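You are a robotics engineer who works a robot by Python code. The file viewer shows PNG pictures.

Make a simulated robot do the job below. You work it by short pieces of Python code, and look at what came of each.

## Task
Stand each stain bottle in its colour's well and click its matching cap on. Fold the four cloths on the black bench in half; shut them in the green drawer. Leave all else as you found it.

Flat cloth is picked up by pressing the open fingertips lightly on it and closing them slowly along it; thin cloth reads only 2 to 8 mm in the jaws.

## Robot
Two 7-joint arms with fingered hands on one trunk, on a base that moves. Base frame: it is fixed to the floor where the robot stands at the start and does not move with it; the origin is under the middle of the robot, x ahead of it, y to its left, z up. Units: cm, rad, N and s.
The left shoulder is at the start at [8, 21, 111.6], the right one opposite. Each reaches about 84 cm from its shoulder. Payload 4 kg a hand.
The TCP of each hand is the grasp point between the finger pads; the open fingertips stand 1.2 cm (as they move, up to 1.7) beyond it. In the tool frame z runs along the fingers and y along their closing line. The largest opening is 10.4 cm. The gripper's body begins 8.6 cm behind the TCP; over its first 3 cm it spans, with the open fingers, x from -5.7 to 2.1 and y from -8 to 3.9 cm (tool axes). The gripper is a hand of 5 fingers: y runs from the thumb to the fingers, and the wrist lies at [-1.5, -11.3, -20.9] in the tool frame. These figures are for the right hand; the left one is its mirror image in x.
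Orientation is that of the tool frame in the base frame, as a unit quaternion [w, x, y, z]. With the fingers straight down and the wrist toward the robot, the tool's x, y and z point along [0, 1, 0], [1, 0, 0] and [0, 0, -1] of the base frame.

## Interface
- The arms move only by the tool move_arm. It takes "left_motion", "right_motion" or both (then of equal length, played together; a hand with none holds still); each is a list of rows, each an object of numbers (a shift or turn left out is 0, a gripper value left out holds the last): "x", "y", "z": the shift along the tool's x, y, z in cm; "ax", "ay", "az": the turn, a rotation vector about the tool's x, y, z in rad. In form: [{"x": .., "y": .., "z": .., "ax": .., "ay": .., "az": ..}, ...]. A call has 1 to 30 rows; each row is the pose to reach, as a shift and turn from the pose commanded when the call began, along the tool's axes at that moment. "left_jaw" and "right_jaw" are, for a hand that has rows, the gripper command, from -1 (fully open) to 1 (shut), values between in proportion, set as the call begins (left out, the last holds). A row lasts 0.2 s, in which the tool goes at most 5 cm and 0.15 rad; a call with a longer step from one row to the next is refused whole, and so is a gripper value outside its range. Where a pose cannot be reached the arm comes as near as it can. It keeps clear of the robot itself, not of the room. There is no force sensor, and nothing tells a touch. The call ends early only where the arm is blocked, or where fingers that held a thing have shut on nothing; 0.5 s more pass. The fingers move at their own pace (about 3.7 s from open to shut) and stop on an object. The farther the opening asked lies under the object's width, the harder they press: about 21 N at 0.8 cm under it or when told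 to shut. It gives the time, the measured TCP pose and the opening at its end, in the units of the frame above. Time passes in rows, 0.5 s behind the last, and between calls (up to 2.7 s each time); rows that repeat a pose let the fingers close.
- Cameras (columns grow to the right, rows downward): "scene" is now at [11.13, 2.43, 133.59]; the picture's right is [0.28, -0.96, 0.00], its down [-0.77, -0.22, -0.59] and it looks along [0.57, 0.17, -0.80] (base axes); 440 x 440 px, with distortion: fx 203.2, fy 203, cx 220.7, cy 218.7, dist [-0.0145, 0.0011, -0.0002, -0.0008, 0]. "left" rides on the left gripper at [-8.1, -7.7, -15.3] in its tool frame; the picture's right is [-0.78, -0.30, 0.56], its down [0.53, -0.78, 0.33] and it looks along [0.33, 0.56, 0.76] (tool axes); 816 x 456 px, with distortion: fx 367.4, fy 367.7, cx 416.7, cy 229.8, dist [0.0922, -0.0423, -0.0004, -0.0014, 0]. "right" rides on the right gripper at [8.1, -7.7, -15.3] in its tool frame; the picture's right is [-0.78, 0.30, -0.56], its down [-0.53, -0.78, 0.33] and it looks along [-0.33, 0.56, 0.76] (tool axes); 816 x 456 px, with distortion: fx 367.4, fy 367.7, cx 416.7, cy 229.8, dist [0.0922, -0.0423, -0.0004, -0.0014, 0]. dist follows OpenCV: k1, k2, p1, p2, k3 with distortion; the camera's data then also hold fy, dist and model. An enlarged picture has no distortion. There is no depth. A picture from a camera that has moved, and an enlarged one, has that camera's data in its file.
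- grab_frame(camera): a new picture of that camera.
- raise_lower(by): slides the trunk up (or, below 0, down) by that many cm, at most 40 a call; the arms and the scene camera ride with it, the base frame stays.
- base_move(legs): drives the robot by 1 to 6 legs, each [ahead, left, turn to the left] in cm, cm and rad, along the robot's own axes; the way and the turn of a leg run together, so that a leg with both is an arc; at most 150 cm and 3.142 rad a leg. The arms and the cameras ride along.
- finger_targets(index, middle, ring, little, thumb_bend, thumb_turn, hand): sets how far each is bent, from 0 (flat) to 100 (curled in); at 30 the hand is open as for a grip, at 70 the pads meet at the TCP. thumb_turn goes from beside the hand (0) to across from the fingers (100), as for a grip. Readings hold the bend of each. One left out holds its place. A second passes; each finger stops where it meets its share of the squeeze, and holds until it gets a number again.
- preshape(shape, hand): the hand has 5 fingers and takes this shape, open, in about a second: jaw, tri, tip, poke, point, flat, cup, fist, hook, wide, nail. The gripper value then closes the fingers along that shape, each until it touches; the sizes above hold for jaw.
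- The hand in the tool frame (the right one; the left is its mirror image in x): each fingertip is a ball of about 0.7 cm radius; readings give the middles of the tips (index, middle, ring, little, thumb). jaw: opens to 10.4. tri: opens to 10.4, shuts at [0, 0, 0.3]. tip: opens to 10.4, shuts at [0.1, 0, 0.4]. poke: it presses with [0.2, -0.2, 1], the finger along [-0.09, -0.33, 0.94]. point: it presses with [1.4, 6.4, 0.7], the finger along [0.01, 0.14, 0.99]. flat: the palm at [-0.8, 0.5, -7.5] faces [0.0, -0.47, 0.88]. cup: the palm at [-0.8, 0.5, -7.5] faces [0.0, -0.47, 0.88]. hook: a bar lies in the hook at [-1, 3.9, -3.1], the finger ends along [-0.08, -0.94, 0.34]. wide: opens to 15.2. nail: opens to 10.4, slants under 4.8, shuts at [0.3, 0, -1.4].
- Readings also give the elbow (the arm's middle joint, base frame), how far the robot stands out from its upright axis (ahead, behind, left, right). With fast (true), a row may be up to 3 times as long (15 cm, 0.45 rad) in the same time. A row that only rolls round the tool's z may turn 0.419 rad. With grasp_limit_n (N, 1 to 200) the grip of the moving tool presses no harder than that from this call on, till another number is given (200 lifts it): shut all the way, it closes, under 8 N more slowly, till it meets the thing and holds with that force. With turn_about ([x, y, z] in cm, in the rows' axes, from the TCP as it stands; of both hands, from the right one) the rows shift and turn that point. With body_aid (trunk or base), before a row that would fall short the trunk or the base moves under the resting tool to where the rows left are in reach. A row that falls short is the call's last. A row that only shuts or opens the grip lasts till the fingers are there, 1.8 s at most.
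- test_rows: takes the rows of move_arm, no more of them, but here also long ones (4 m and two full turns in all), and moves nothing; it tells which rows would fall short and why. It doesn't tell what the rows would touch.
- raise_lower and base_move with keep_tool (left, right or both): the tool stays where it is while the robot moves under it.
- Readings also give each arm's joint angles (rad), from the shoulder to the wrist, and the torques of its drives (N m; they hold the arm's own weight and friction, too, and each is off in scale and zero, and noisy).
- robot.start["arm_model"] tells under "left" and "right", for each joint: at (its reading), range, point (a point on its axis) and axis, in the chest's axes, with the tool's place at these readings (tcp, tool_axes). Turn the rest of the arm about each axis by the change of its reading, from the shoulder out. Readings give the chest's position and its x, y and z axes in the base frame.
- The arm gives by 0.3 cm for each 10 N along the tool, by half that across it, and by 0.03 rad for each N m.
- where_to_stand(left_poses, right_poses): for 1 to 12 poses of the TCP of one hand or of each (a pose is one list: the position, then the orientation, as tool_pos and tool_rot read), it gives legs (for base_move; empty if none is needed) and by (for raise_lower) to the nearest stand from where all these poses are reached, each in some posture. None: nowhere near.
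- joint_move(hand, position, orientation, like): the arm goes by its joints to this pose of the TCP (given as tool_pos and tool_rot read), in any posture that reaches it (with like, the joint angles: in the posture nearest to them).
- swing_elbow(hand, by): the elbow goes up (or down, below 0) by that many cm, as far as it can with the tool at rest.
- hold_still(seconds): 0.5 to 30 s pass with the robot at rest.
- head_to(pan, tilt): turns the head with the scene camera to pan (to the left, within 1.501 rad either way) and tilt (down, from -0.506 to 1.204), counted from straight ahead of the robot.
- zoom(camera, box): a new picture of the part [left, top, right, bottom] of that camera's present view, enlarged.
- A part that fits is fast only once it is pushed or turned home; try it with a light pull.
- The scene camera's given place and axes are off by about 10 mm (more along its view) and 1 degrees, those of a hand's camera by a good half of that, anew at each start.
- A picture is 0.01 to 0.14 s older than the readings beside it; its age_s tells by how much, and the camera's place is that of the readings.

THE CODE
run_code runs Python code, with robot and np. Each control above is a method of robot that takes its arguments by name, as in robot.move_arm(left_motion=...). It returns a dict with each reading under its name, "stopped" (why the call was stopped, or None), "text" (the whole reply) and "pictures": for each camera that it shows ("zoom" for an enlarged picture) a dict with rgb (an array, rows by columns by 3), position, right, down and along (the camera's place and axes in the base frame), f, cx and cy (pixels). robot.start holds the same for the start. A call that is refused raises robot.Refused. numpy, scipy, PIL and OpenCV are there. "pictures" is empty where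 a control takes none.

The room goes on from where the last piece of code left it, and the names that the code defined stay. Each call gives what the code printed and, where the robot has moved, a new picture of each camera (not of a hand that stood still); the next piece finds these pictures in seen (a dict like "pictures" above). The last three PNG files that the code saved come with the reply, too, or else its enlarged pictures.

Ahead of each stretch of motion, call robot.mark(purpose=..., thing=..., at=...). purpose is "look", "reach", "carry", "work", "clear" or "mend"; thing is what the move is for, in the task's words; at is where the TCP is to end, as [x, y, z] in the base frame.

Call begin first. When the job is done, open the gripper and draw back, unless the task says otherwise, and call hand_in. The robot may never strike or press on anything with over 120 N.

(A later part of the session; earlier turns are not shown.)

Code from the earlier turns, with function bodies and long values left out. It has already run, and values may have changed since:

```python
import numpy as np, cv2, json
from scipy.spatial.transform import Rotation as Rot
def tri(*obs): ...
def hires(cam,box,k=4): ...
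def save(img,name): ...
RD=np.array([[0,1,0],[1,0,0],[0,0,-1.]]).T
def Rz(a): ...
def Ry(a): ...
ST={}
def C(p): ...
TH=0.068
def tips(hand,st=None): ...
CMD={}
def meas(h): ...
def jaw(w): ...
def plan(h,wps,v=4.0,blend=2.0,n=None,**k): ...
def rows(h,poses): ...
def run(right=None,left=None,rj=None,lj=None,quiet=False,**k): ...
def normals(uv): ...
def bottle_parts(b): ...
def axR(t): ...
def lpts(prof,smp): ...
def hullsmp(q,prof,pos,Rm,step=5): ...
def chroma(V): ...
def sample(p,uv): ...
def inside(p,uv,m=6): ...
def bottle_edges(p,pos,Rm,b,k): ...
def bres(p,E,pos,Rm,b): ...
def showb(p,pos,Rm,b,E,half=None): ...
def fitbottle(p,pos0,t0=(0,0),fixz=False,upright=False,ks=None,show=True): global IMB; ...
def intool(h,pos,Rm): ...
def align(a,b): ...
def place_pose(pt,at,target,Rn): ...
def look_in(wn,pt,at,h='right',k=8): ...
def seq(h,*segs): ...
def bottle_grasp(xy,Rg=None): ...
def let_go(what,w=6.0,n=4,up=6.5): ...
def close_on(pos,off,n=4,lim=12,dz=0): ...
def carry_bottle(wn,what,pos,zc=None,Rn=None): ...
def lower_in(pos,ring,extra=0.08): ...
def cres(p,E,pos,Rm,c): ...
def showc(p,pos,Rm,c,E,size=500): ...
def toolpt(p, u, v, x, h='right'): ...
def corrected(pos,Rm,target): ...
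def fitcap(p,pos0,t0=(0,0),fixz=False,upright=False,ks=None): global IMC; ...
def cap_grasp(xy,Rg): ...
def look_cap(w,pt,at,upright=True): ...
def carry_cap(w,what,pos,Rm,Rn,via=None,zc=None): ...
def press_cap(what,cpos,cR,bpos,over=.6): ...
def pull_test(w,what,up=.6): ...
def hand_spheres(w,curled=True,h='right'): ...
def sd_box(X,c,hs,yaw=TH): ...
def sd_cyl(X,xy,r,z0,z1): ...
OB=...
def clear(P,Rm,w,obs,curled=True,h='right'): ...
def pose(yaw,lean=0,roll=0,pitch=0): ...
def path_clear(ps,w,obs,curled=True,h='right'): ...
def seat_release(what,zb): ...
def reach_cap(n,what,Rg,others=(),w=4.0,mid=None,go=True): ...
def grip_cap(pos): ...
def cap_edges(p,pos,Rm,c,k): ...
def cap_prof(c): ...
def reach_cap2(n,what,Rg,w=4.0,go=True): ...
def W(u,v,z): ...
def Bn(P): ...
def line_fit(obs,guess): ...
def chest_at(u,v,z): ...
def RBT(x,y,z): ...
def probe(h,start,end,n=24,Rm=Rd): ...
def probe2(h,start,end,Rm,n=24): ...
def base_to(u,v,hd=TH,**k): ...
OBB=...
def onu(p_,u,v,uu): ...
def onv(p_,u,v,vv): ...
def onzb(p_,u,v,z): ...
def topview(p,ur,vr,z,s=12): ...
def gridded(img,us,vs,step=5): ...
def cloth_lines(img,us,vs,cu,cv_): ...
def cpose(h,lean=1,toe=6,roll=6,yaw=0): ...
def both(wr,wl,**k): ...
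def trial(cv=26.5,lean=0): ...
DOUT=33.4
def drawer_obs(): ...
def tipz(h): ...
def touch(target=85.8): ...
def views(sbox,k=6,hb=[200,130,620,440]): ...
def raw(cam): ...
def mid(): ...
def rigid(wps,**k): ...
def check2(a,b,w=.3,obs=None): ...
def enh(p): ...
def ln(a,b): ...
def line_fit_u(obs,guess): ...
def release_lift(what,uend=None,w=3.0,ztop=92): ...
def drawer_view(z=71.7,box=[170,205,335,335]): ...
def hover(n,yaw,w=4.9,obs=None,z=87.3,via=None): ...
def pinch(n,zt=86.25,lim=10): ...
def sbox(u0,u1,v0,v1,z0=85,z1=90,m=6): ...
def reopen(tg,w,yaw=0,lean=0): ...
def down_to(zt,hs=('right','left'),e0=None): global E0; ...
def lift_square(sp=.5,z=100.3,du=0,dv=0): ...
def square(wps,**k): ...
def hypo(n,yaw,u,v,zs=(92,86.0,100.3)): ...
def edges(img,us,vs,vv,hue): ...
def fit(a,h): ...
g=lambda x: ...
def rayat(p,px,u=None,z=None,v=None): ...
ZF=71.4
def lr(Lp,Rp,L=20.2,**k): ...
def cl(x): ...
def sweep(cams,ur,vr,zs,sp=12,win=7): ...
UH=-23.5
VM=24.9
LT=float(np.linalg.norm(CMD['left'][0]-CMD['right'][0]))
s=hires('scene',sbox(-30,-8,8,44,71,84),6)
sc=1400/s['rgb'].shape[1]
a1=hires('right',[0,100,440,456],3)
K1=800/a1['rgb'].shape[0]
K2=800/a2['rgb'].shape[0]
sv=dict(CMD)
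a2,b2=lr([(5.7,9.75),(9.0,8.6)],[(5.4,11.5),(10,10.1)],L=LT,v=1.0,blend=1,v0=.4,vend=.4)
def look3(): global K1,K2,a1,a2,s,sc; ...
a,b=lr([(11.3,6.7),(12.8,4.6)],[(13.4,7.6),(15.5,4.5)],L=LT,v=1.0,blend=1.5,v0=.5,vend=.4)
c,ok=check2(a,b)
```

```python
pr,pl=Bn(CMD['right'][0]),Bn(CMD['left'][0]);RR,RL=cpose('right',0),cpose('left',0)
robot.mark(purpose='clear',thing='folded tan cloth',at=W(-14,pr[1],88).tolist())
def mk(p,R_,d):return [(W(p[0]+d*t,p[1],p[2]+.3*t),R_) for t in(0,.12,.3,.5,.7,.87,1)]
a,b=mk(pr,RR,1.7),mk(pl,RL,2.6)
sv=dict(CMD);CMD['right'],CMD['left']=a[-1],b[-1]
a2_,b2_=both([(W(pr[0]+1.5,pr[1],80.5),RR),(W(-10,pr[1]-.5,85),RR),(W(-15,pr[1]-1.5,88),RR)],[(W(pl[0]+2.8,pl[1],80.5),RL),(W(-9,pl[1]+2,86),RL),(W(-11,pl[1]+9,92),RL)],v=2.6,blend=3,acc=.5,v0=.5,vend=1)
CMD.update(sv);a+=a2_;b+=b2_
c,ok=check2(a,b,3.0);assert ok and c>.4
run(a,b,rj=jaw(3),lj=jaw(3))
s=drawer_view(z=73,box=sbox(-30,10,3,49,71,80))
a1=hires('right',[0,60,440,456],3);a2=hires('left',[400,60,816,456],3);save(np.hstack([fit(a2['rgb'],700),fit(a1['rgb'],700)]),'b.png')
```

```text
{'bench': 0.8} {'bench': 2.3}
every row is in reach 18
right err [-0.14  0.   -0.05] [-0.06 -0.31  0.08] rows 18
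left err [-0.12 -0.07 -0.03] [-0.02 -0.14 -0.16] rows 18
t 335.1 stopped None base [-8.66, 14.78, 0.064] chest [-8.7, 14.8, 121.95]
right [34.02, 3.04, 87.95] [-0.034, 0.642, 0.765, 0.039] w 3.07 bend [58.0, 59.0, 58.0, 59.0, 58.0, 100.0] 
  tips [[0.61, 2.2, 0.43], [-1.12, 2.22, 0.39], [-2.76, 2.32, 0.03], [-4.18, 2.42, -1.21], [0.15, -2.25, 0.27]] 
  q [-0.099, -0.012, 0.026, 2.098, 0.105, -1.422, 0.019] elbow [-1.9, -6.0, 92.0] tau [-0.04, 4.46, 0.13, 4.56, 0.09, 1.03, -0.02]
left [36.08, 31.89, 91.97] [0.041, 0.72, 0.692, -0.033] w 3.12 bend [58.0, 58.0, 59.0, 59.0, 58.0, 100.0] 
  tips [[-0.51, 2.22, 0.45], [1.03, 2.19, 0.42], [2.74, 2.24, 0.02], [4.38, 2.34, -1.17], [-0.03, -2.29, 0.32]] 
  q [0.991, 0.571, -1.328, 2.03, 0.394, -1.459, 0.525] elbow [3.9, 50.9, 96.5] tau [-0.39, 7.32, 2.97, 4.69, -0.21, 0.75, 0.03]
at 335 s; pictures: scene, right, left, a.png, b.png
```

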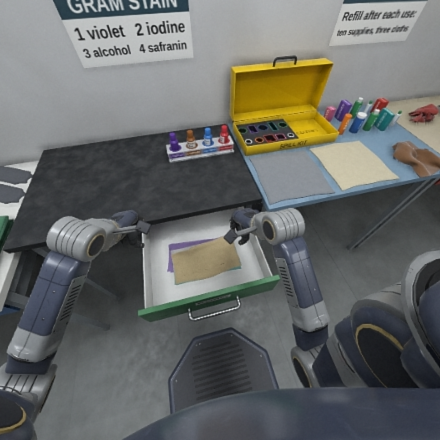

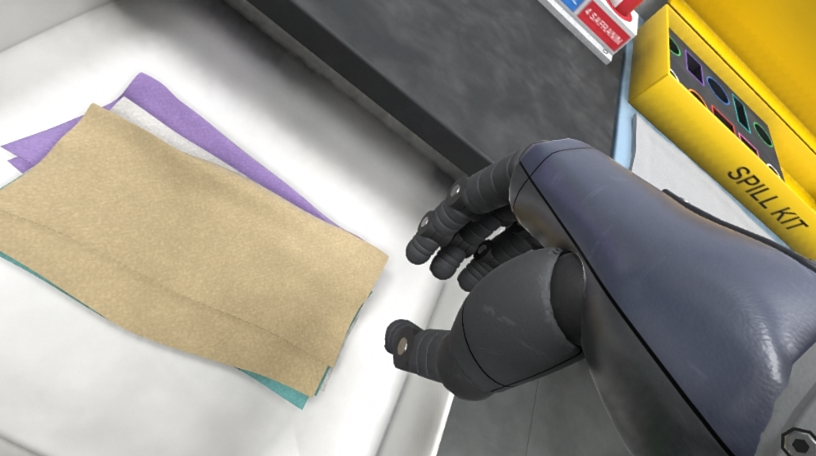

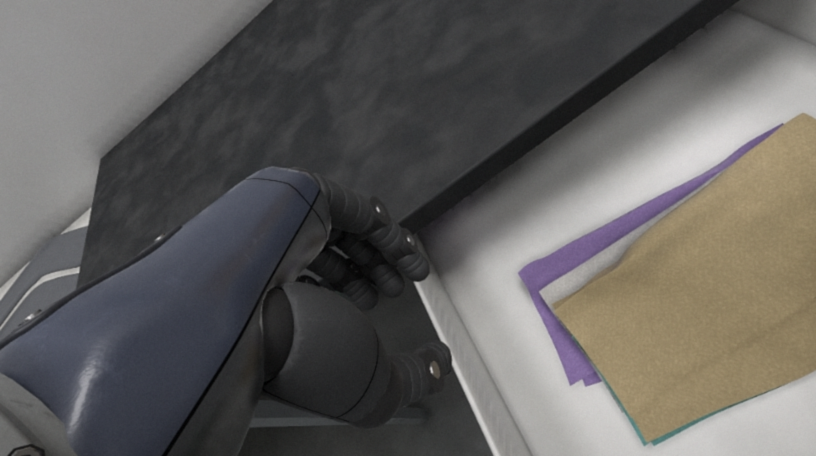

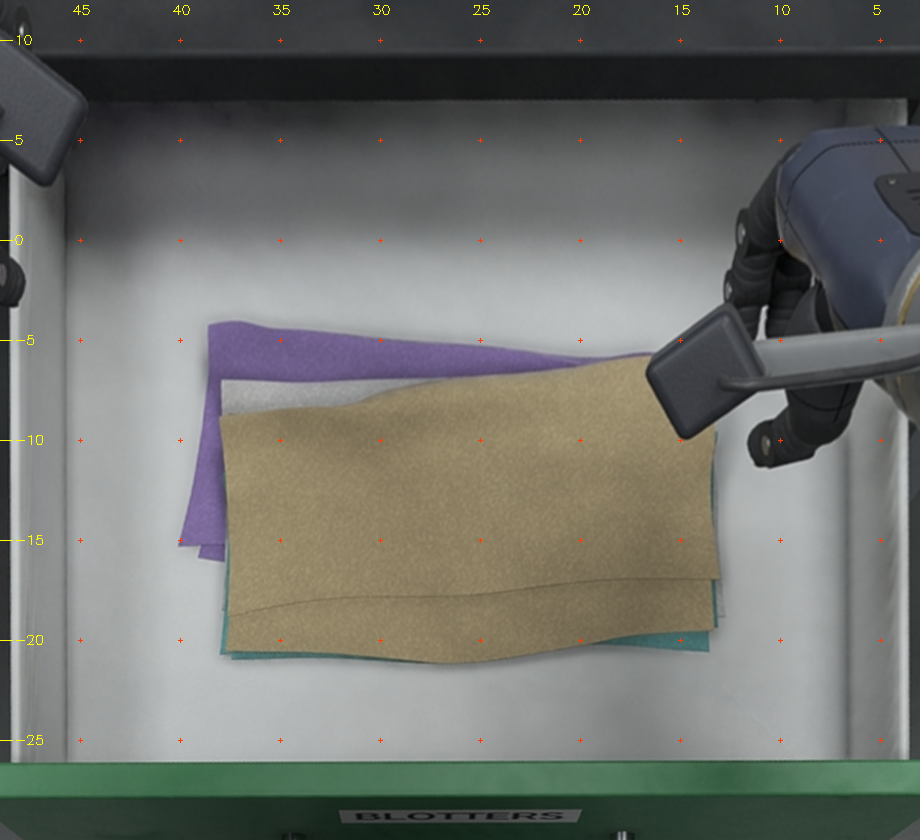

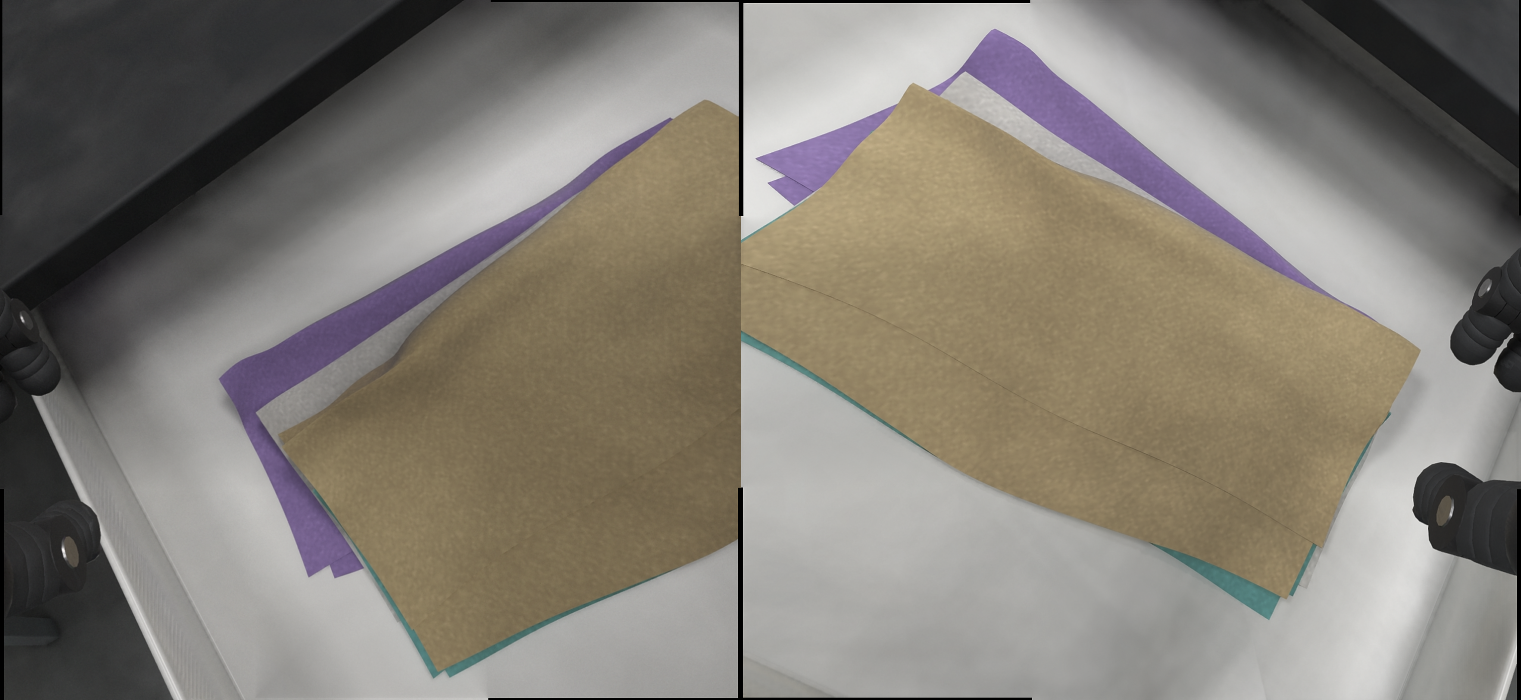

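```python
Lc,Rc=C(raw('left')),C(raw('right'))
for nm,o in dict(tan_crease_left=[(Rc,93,103),(Lc,553,305)],purple_crease=[(Rc,140,73),(Lc,519,273)],tan_crease_right=[(Rc,388,257),(Lc,805,114)]).items():
    P,e=tri(*o);print(nm,Bn(P),e)
print(OBB.keys(),OB.keys(),DOUT)
print([ (j['range']) for j in robot.start['arm_model']['right']['joints']] if 'joints' in robot.start['arm_model']['right'] else robot.start['arm_model']['right'].keys())
VP=13.0
def Rl(l):return Rz(TH)@Ry(-np.radians(l))@RD
app=plan('right',[(W(-26,VP,86),Rl(12)),(W(-34.5,VP,83),Rl(30)),(W(-34,VP,75.5),Rl(45)),(W(-32,VP,75),Rl(46))],v=3,blend=3,v0=.8,vend=.6)
print(len(app),path_clear(app,1.5,drawer_obs(),False))
print(robot.test_rows(right_motion=rows('right',app))['text'][:500])
```

```text
tan_crease_left [-9.57 37.62 74.77] [0.25 0.25]
purple_crease [-4.88 38.41 73.8 ] [0.03 0.03]
tan_crease_right [-6.48 13.6  74.14] [0.03 0.03]
dict_keys(['bench', 'front']) dict_keys(['wall', 'bench', 'rack', 'lid', 'kit', 'b1', 'b2', 'b3', 'b4']) 33.4
dict_keys(['at', 'range', 'point', 'axis', 'slides', 'tcp', 'tool_axes'])
13 {'panel': 0.2}
every row is in reach
right fingertips at the last pose, as now bent (base frame): [[19.0, 1.3, 76.3], [19.1, -0.4, 76.3], [19.0, -2.1, 76.6], [18.4, -3.5, 77.6], [15.9, 0.6, 73.1]]
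at 335 s; pictures: scene
```

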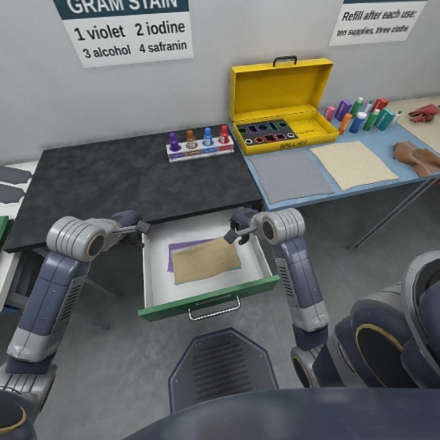

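```python
VP=12.6
app=plan('right',[(W(-26,VP,86.3),Rl(12)),(W(-35,VP,83.5),Rl(30)),(W(-35,VP,75.5),Rl(45)),(W(-32.3,VP,75),Rl(46))],v=3,blend=3,v0=.8,vend=.6)
lf=plan('left',[(W(-20,50,95),cpose('left',12))],n=len(app),v=1.5,v0=.5,vend=.3)
ob=drawer_obs();ob['handle']=lambda X:sd_box(X,W(-31.7,26.3,74.4),np.array([2.1,9.1,.6]))
print(path_clear(app,.5,ob,False),path_clear(lf,10,ob,False,'left'))
t=robot.test_rows(right_motion=rows('right',app),left_motion=rows('left',lf))['text'].split('\n')[0];print(t)
assert t=='every row is in reach'
robot.mark(purpose='reach',thing='green drawer (front)',at=app[-1][0].tolist())
run(app,lf,rj=1,lj=-1)
print(Bn(tips('right')))
push=plan('right',[(W(-12,VP,74.4),Rl(54)),(W(1.0,VP,74),Rl(58))],v=2.4,blend=3,v0=.4,vend=.4,acc=.4)
print(len(push),path_clear(push,.3,dict(bench=OBB['bench'],front=OBB['front']),False))
print(robot.test_rows(right_motion=rows('right',push))['text'][:400])
```

```text
{'panel': 0.9} {}
every row is in reach
right err [-0.13  0.03 -0.04] [ 0.24 -0.08 -0.1 ] rows 13
left err [-0.06 -0.09 -0.05] [-0.05 -0.12  0.12] rows 13
t 340.1 stopped None base [-8.66, 14.78, 0.064] chest [-8.84, 14.78, 121.93]
right [16.89, 0.21, 74.96] [0.266, 0.629, 0.671, 0.287] w 0.0 bend [70.0, 71.0, 71.0, 71.0, 70.0, 100.0] 
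  tips [[0.56, 0.42, 0.45], [-1.04, 0.35, 0.33], [-2.81, 0.41, 0.0], [-4.33, 0.5, -1.19], [-0.07, -0.44, 0.33]] 
  q [-0.81, -0.78, -0.243, 1.497, -2.042, -1.21, 2.414] elbow [-13.7, -23.2, 102.0] tau [0.29, -4.87, 0.14, 4.01, -0.87, -1.08, -0.01]
left [26.69, 38.24, 94.95] [0.108, 0.718, 0.686, 0.047] w 9.94 bend [30.0, 30.0, 30.0, 31.0, 33.0, 97.0] 
  tips [[-0.6, 5.89, 0.25], [1.14, 5.95, 0.37], [2.76, 5.89, -0.03], [4.27, 5.58, -1.91], [-0.01, -5.93, 0.22]] 
  q [1.857, 0.951, -2.021, 2.426, 0.438, -0.998, 0.637] elbow [-12.5, 59.0, 105.2] tau [-0.28, 5.28, 3.0, 4.16, -0.39, 0.86, 0.0]
[[-31.81  13.2   74.95]
 [-31.95  11.6   74.98]
 [-32.15   9.83  75.24]
 [-32.94   8.31  76.13]
 [-32.49  12.57  74.41]]
20 {'bench': 2.0, 'front': 1.3}
right hand would fall short: row 17, 18, 19, 20 (row 17: joint 5 at its end (1 is at the shoulder); short by 1.0 cm and 0.0 rad; another posture of the arm reaches the last pose; with body_aid the robot looks for a place from which the rows are in reach)
right fingertips at the last pose, as now bent (base frame): [[50.8, 3.1, 74.1], [50.7, 1.4, 74.1], [50.6, -0.3, 74.4], [49.7, -1.9, 75.1], [50.2
at 340 s; pictures: scene, right, left
```

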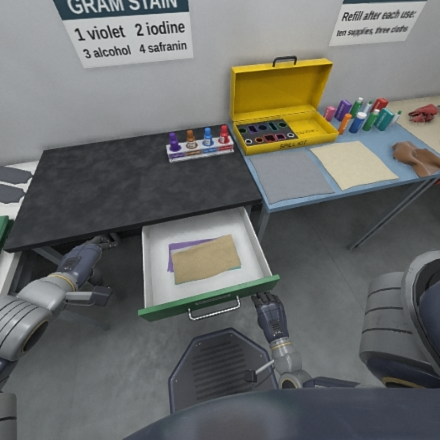

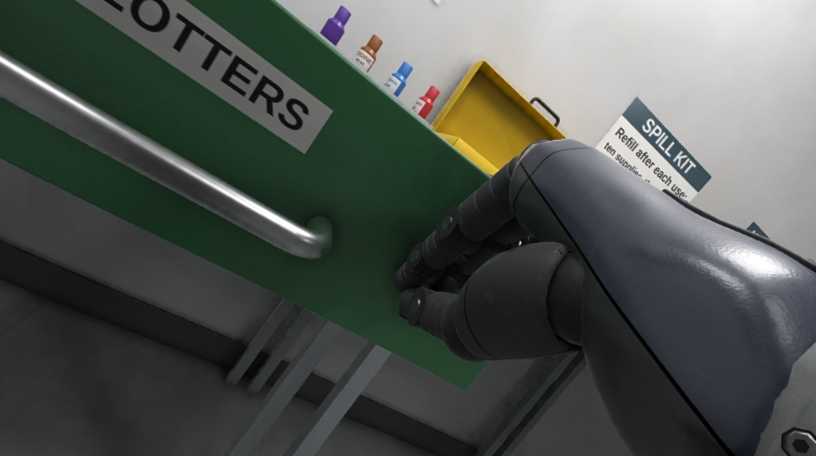

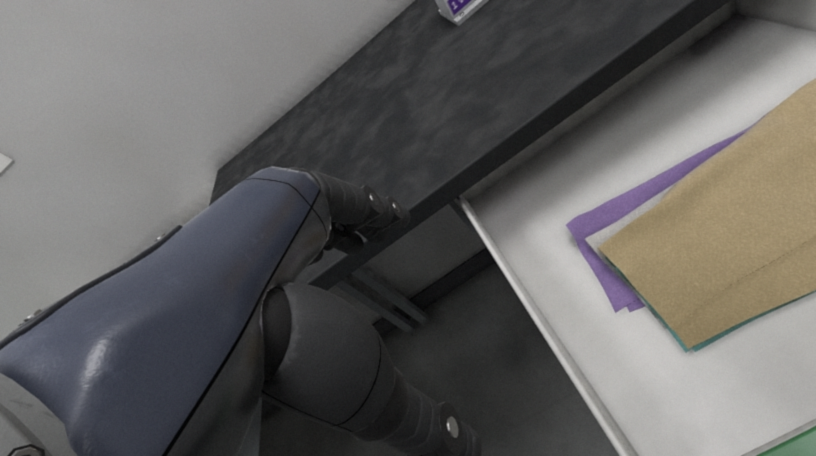

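```python
print(robot.start['arm_model']['right']['range'])
def Rq(l,yaw=0,roll=0):return Rz(TH+np.radians(yaw))@Ry(-np.radians(l))@RD@Rot.from_rotvec([0,0,np.radians(roll)]).as_matrix()
for l,yaw,roll,z in[(46,0,0,73),(50,0,0,73),(58,0,0,74),(66,0,0,74),(50,10,0,73),(50,-10,0,73),(55,0,12,73.5),(55,0,-12,73.5),(55,15,0,73.5),(42,0,0,72.3)]:
    push=plan('right',[(W(2.8,VP,z),Rq(l,yaw,roll))],v=2.4,v0=.4,vend=.4,acc=.4)
    print(l,yaw,roll,z,len(push),path_clear(push,.3,dict(bench=OBB['bench']),False),robot.test_rows(right_motion=rows('right',push))['text'].split('\n')[0][:140])
```

```text
[[-1.8675, 1.8675], [-1.15192, 2.16421], [-2.56563, 2.56563], [0.03491, 2.56563], [-2.86234, 2.86234], [-2.00713, 2.00713], [-3.00197, 3.00197]]
46 0 0 73 21 {'bench': 0.7} every row is in reach
50 0 0 73 21 {'bench': 1.1} every row is in reach
58 0 0 74 21 {'bench': 1.2} right hand would fall short: row 17, 18, 19, 20, 21 (row 17: joint 1 at its end (1 is at the shoulder); short by 1.3 cm and 0.017 rad; anoth
66 0 0 74 21 {'bench': 2.0} right hand would fall short: row 16, 17, 18, 19, 20, 21 (row 16: joint 1 at its end (1 is at the shoulder); short by 1.5 cm and 0.017 rad; a
50 10 0 73 21 {'bench': 0.9} right hand would fall short: row 17, 18, 19, 20, 21 (row 17: joint 1, 7 at its end (1 is at the shoulder); short by 0.4 cm and 0.0 rad; anot
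50 -10 0 73 21 {'bench': 1.1} every row is in reach
55 0 12 73.5 21 {'bench': 1.2} every row is in reach
55 0 -12 73.5 21 {'bench': 0.9} right hand would fall short: row 17, 18, 19, 20, 21 (row 17: joint 1 at its end (1 is at the shoulder); short by 0.6 cm and 0.0 rad; another
55 15 0 73.5 21 {'bench': 0.9} right hand would fall short: row 17, 18, 19, 20, 21 (row 17: joint 1, 7 at its end (1 is at the shoulder); short by 1.5 cm and 0.017 rad; an
42 0 0 72.3 21 {'bench': 0.8} every row is in reach
at 340 s; pictures: scene
```

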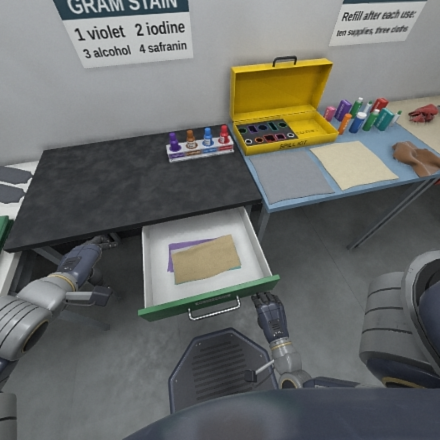

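```python
push=plan('right',[(W(-31.0,VP,73.2),Rq(47)),(W(1.3,VP,72.7),Rq(50))],v=2.3,blend=1,v0=.5,vend=.3,acc=.35)
print(len(push),path_clear(push,.3,dict(bench=OBB['bench']),False))
t=robot.test_rows(right_motion=rows('right',push))['text'].split('\n')[0];print(t);assert t=='every row is in reach'
robot.mark(purpose='work',thing='green drawer (push shut)',at=W(2.6,VP,72.7).tolist())
run(push)
print(Bn(tips('right')),Bn(meas('right')[0]))
a1=hires('right',[0,0,620,456],2);save(g(a1['rgb']),'a.png')
```

```text
22 {'bench': 2.2}
every row is in reach
right err [-0.11 -0.04  0.01] [ 0.03 -0.16 -0.31] rows 22
t 345.5 stopped None base [-8.66, 14.78, 0.064] chest [-8.76, 14.82, 121.97]
right [50.43, 2.42, 72.71] [0.29, 0.62, 0.66, 0.309] w 0.0 bend [70.0, 72.0, 71.0, 71.0, 71.0, 100.0] 
  tips [[0.55, 0.37, 0.43], [-1.04, 0.19, 0.17], [-2.81, 0.41, 0.0], [-4.33, 0.5, -1.19], [-0.05, -0.57, 0.26]] 
  q [-0.009, 0.096, -0.138, 0.908, -2.852, -0.536, 2.913] elbow [1.3, -5.9, 91.9] tau [-0.29, 8.5, 0.19, 6.07, -0.12, -1.52, 0.05]
[[ 1.76 13.12 72.72]
 [ 1.43 11.53 72.75]
 [ 1.43  9.76 73.02]
 [ 0.57  8.24 73.85]
 [ 1.02 12.52 72.11]] [ 1.19 12.57 72.71]
at 346 s; pictures: scene, right, a.png
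```

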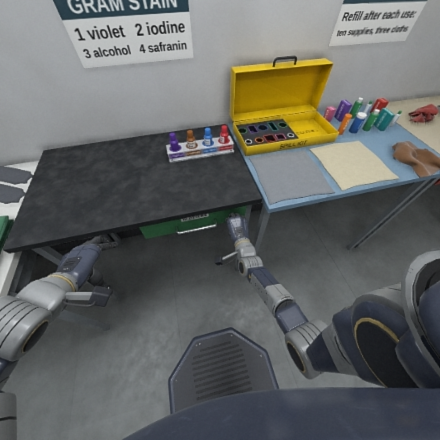

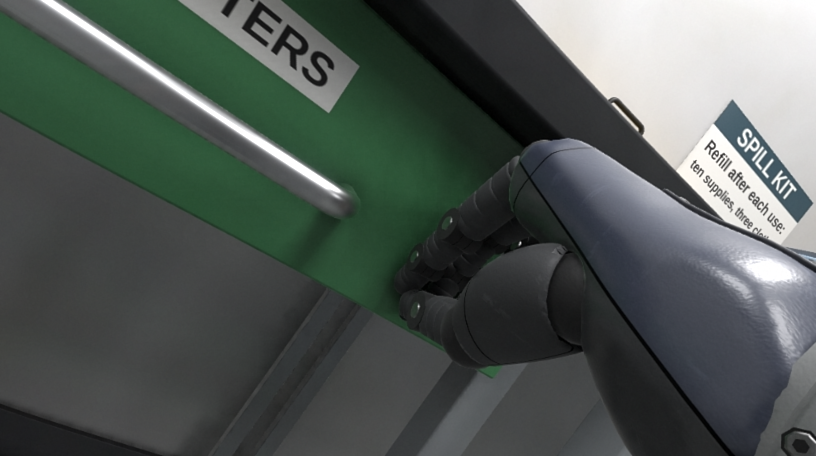

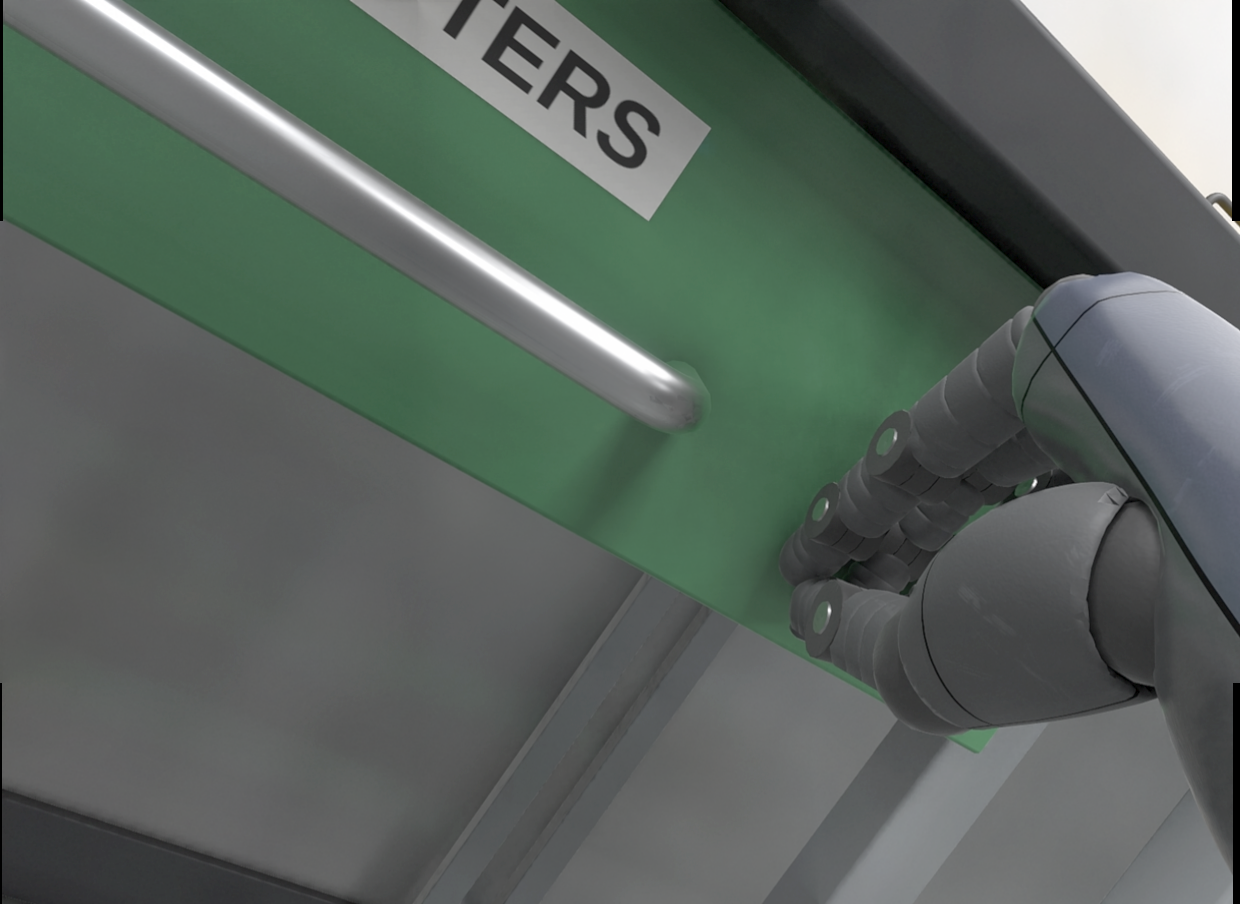

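```python
tq0=np.array(ST['right_joint torques']);u0=Bn(meas('right')[0])[0]-Bn(CMD['right'][0])[0]
push=plan('right',[(W(2.75,VP,72.7),Rq(50))],n=5,v=.4,v0=.4,vend=.2)
t=robot.test_rows(right_motion=rows('right',push))['text'].split('\n')[0];print(t);assert t=='every row is in reach'
run(push)
print('give',Bn(CMD['right'][0])[0]+u0-Bn(meas('right')[0])[0],np.array(ST['right_joint torques'])-tq0)
print(Bn(tips('right')),Bn(meas('right')[0]))
a1=hires('right',[0,0,620,456],2);save(g(a1['rgb']),'a.png')
```

```text
every row is in reach
right err [-0.26  0.03  0.05] [-0.   -0.12 -0.24] rows 5
t 346.8 stopped None base [-8.66, 14.78, 0.064] chest [-8.79, 14.83, 121.94]
right [51.73, 2.59, 72.75] [0.29, 0.62, 0.661, 0.309] w 0.0 bend [70.0, 72.0, 71.0, 71.0, 71.0, 100.0] 
  tips [[0.55, 0.37, 0.43], [-1.18, 0.23, 0.33], [-2.81, 0.41, 0.0], [-4.33, 0.5, -1.19], [0.04, -0.61, 0.15]] 
  q [0.086, 0.143, -0.269, 0.862, -2.791, -0.541, 2.885] elbow [2.8, -6.3, 92.0] tau [0.64, 8.87, 0.68, 5.51, -0.18, -1.49, 0.03]
give 0.1414533488677865 [ 0.93  0.37  0.49 -0.56 -0.06  0.03 -0.02]
[[ 3.06 13.2  72.76]
 [ 2.89 11.47 72.72]
 [ 2.75  9.84 73.07]
 [ 1.88  8.32 73.9 ]
 [ 2.22 12.69 72.19]] [ 2.5  12.65 72.75]
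at 347 s; pictures: scene, right, a.png
```

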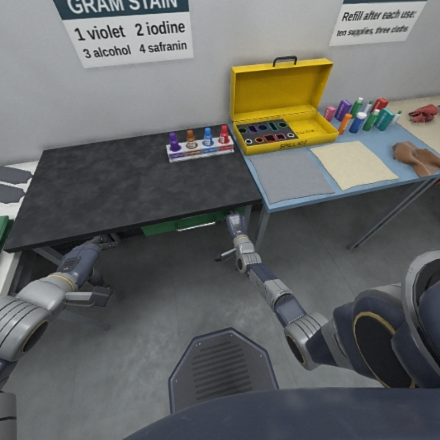

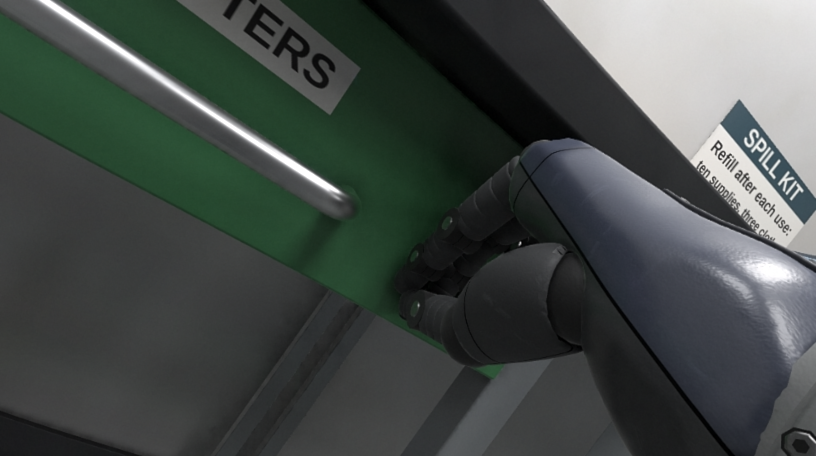

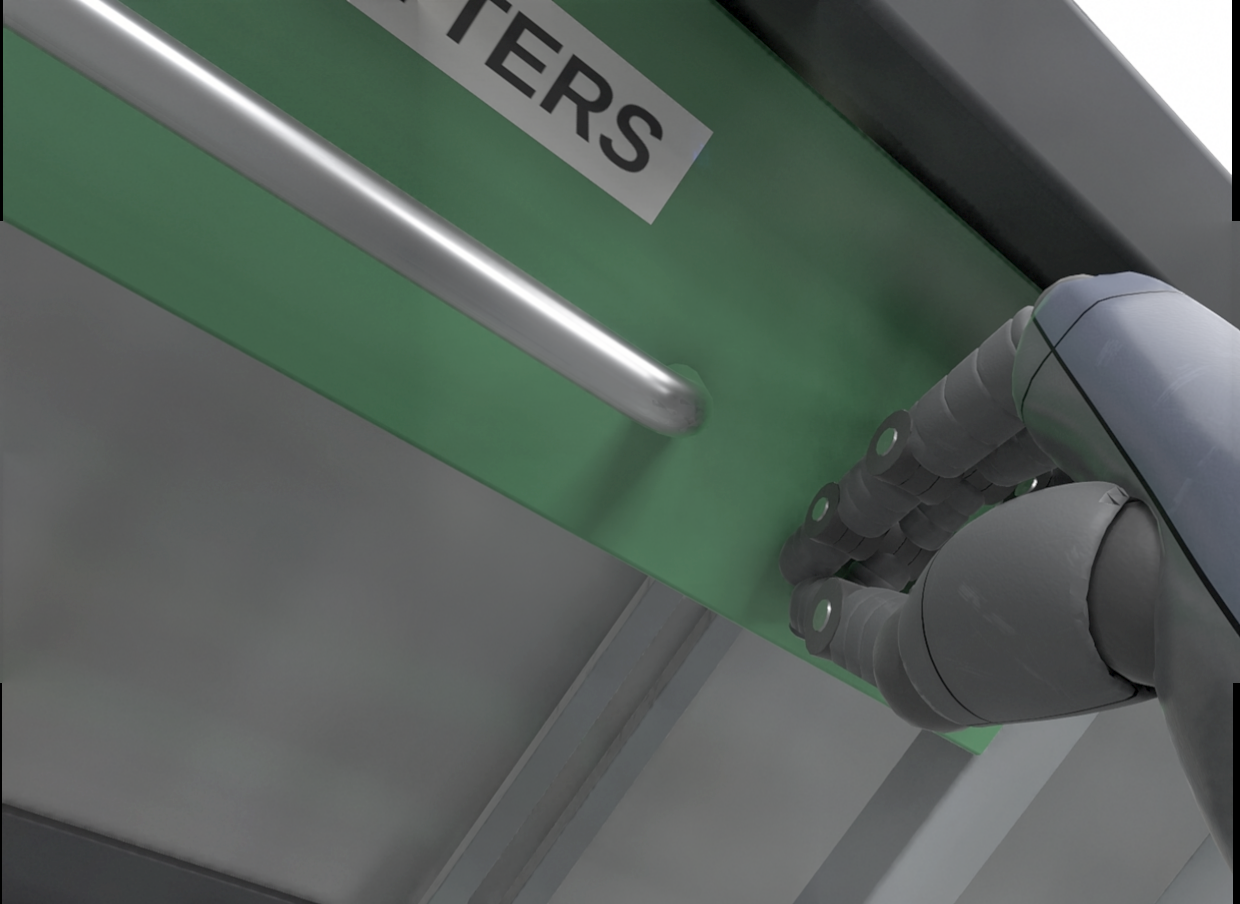

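```python
tq0=np.array(ST['right_joint torques']);m0=Bn(meas('right')[0])[0]
push=plan('right',[(W(3.15,VP,72.7),Rq(50))],n=2,v=.25,v0=.2,vend=.2)
run(push)
print('moved',Bn(meas('right')[0])[0]-m0,np.array(ST['right_joint torques'])-tq0)
print(Bn(tips('right')),Bn(meas('right')[0]))
```

```text
right err [-0.53  0.01  0.07] [ 0.03 -0.16 -0.31] rows 2
t 347.3 stopped None base [-8.67, 14.79, 0.064] chest [-8.92, 14.83, 121.96]
right [51.86, 2.59, 72.77] [0.29, 0.62, 0.66, 0.309] w 0.0 bend [70.0, 72.0, 71.0, 71.0, 70.0, 100.0] 
  tips [[0.58, 0.28, 0.47], [-1.09, -0.02, 0.21], [-2.81, 0.41, 0.0], [-4.33, 0.5, -1.19], [-0.07, -0.65, 0.18]] 
  q [0.171, 0.157, -0.387, 0.852, -2.731, -0.548, 2.857] elbow [3.2, -6.8, 92.0] tau [0.26, 11.51, 1.01, 5.97, -0.07, -1.4, -0.02]
moved 0.12969955579793968 [-0.38  2.64  0.33  0.46  0.11  0.09 -0.05]
[[ 3.17 13.22 72.68]
 [ 2.77 11.55 72.62]
 [ 2.87  9.83 73.08]
 [ 2.01  8.31 73.91]
 [ 2.35 12.57 72.16]] [ 2.62 12.64 72.77]
at 347 s; pictures: scene
```

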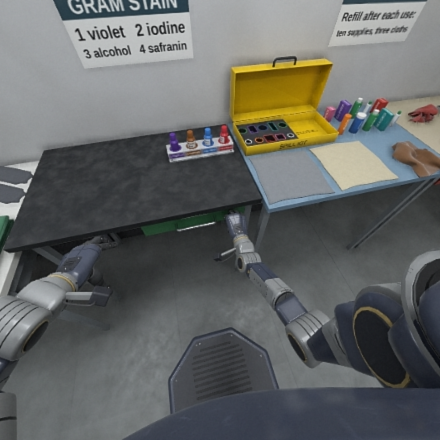

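```python
back=plan('right',[(W(-10,VP,73.2),Rq(50)),(W(-20,VP-2,82),Rq(42))],v=2.2,blend=5,v0=.9,vend=.3,acc=.5)
back=back+[back[-1]]*max(0,17-len(back))
t=robot.test_rows(right_motion=rows('right',back))['text'].split('\n')[0];print(t,len(back));assert t=='every row is in reach'
robot.mark(purpose='clear',thing='green drawer',at=back[-1][0].tolist())
run(back,rj=-1)
s=hires('scene',[0,80,440,260],3);save(s['rgb'],'a.png')
s2=hires('scene',sbox(28,42,-2,34,85,99),6);save(cv2.resize(s2['rgb'],None,fx=2,fy=2,interpolation=cv2.INTER_CUBIC),'b.png')
st=robot.start['pictures']['scene']['rgb'];save(cv2.resize(st,None,fx=2.4,fy=2.4,interpolation=cv2.INTER_CUBIC),'c.png')
```

```text
every row is in reach 17
right err [-0.16  0.03  0.01] [ 0.3  -0.55  0.12] rows 17
t 351.5 stopped None base [-8.66, 14.79, 0.064] chest [-8.83, 14.8, 121.92]
right [29.27, -0.95, 82.01] [0.246, 0.636, 0.681, 0.267] w 10.15 bend [31.0, 30.0, 30.0, 31.0, 28.0, 97.0] 
  tips [[0.67, 5.89, 0.32], [-1.1, 5.93, 0.48], [-2.73, 6.05, 0.02], [-4.29, 5.74, -1.9], [0.06, -5.96, 0.16]] 
  q [-0.339, -0.724, 0.04, 1.854, -2.246, -0.377, 2.372] elbow [-19.3, -14.0, 100.8] tau [-0.04, -1.79, 0.77, 5.43, -0.43, -1.11, 0.02]
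at 351 s; pictures: scene, right, a.png, b.png, c.png
```

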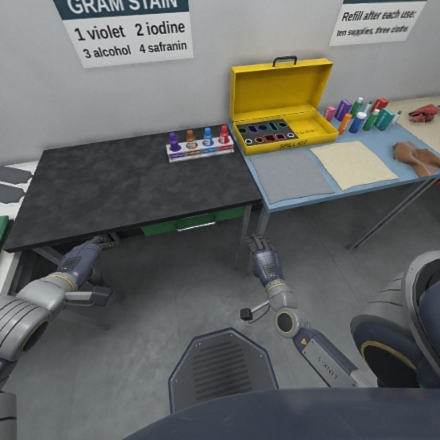

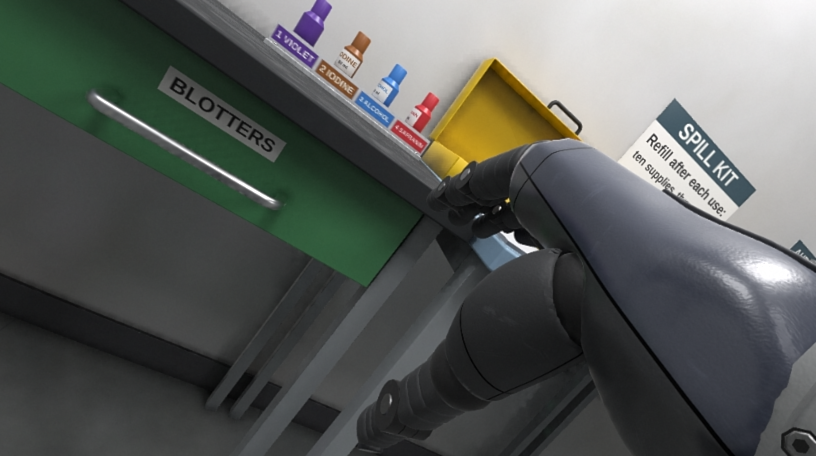

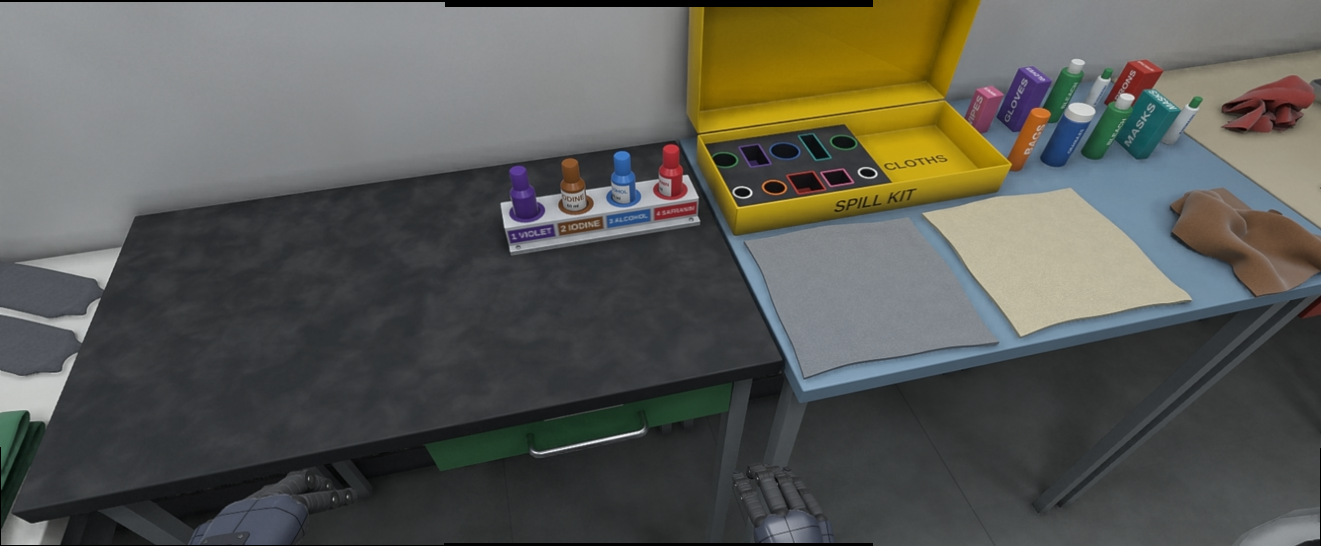

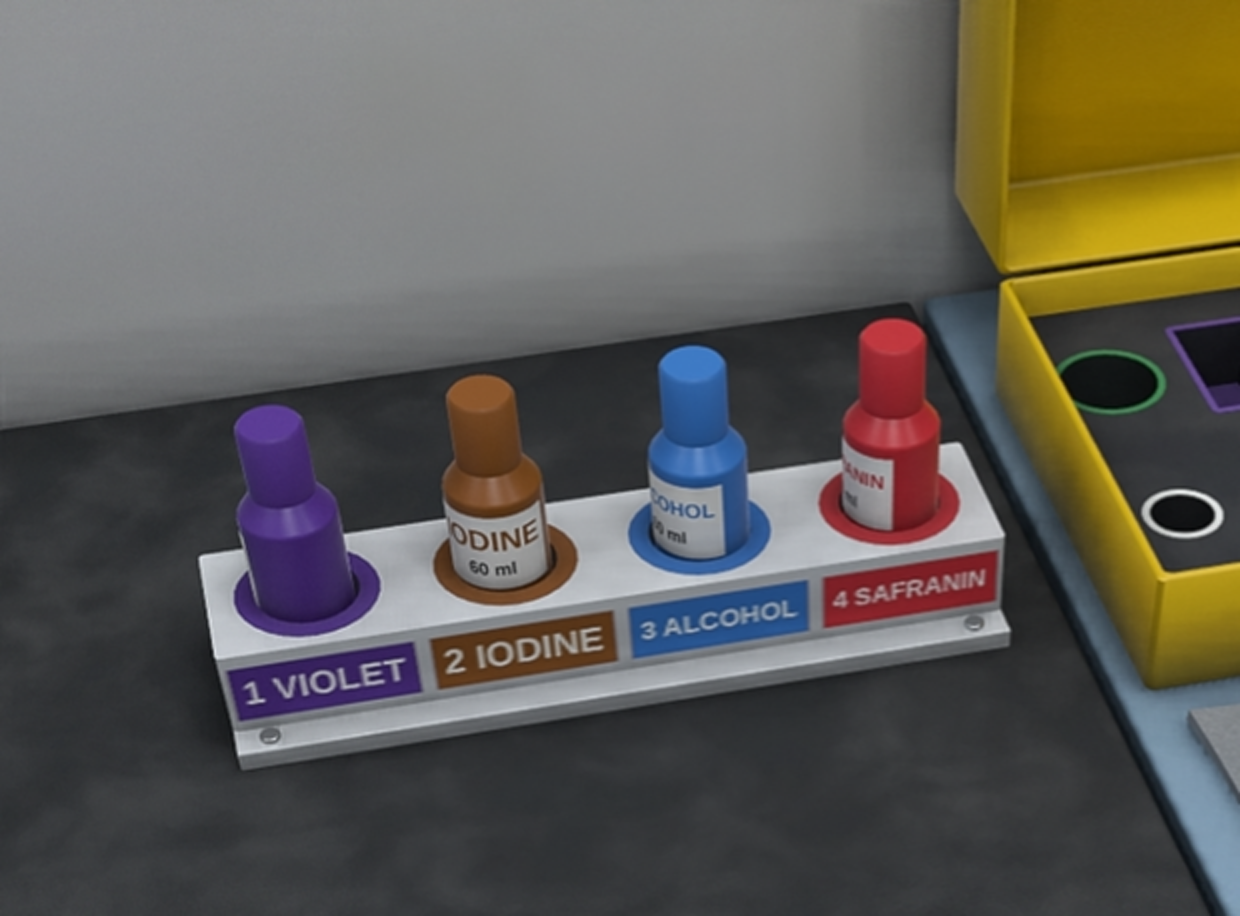

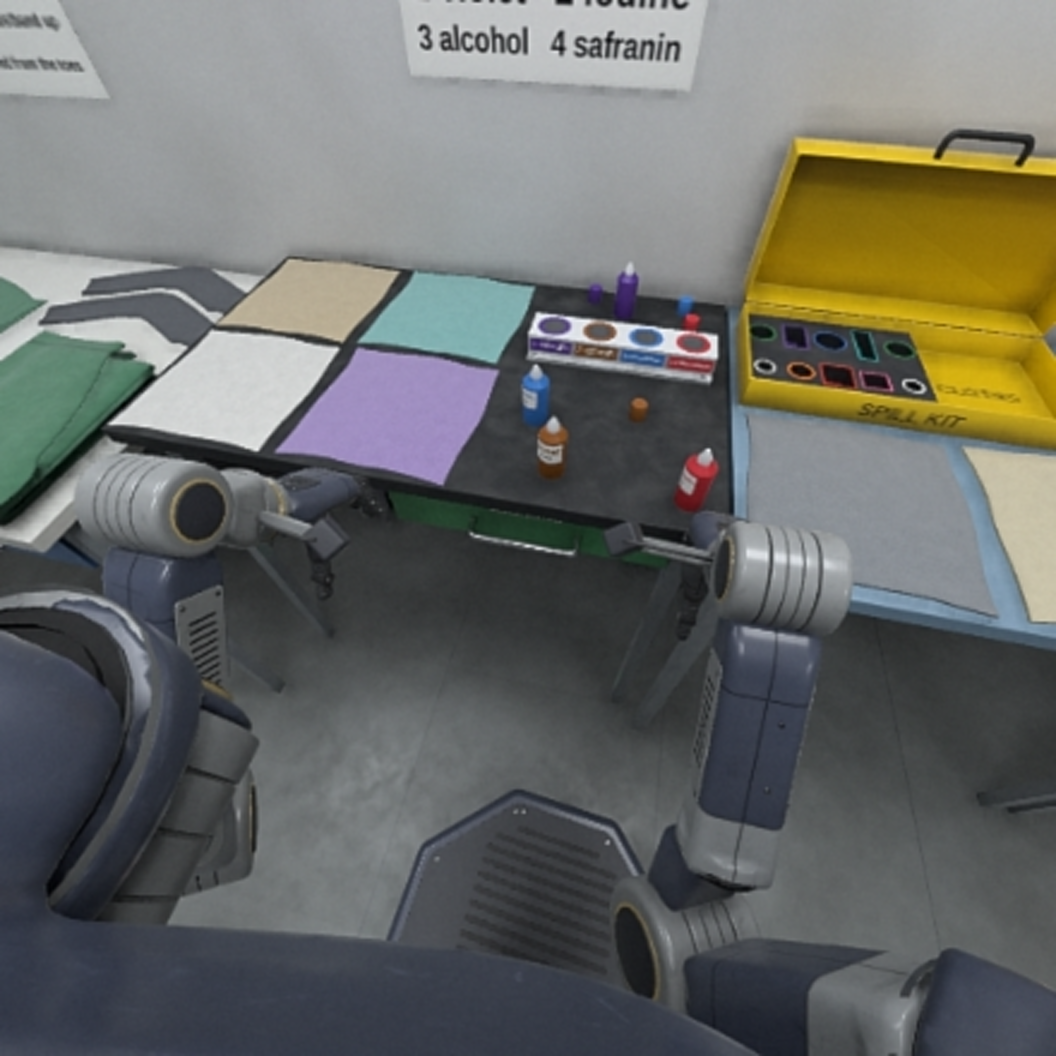

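```python
Rc=C(raw('right'))
P,e=tri((C(s),729,412),(Rc,366,287));print('drawer front lower right corner',Bn(P),e)
a1=hires('right',[255,0,460,165],5);save(a1['rgb'],'a.png')
print(Bn(tips('right')),Bn(tips('left')))
```

```text
drawer front lower right corner [ 3.73  4.57 70.14] [0.05 0.05]
[[-15.6   11.31  85.76]
 [-15.46   9.54  85.66]
 [-15.68   7.9   86.08]
 [-17.2    6.34  87.27]
 [-24.43  10.71  77.86]] [[-14.36  48.72  96.07]
 [-14.06  50.42  95.82]
 [-14.01  52.07  96.07]
 [-14.52  53.8   97.71]
 [-25.76  50.51  93.45]]
at 351 s; pictures: a.png
```

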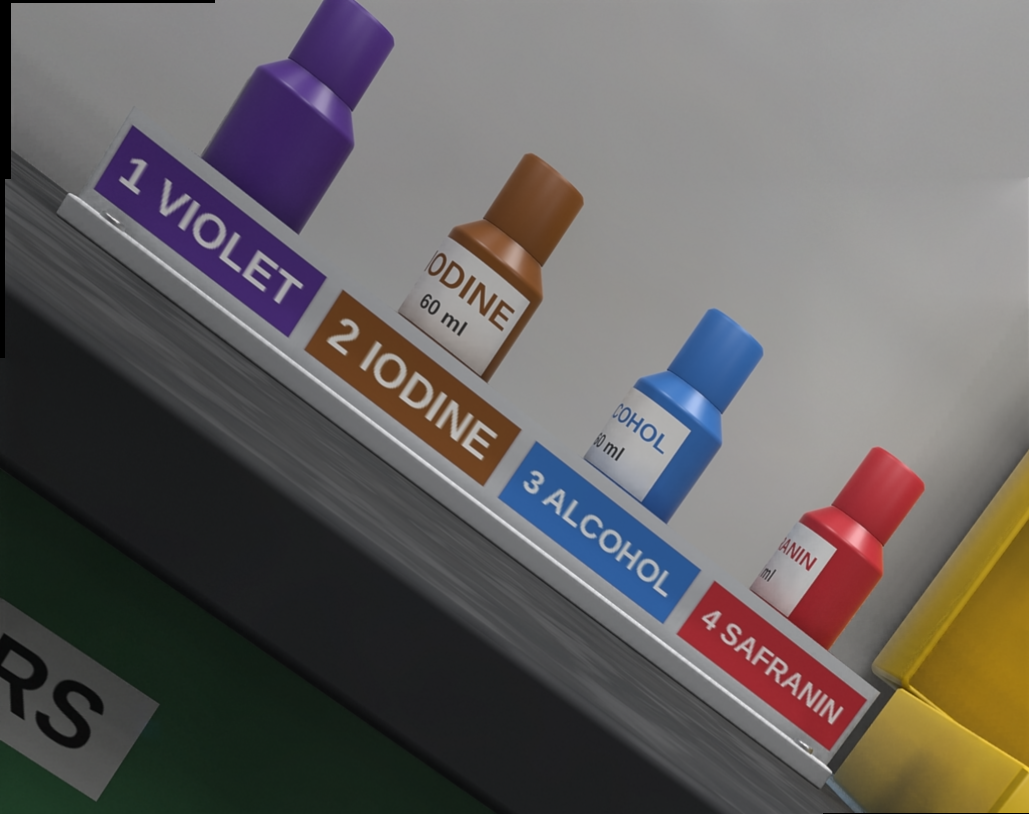

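Request:
hand_in()

```text
Handed in.
```

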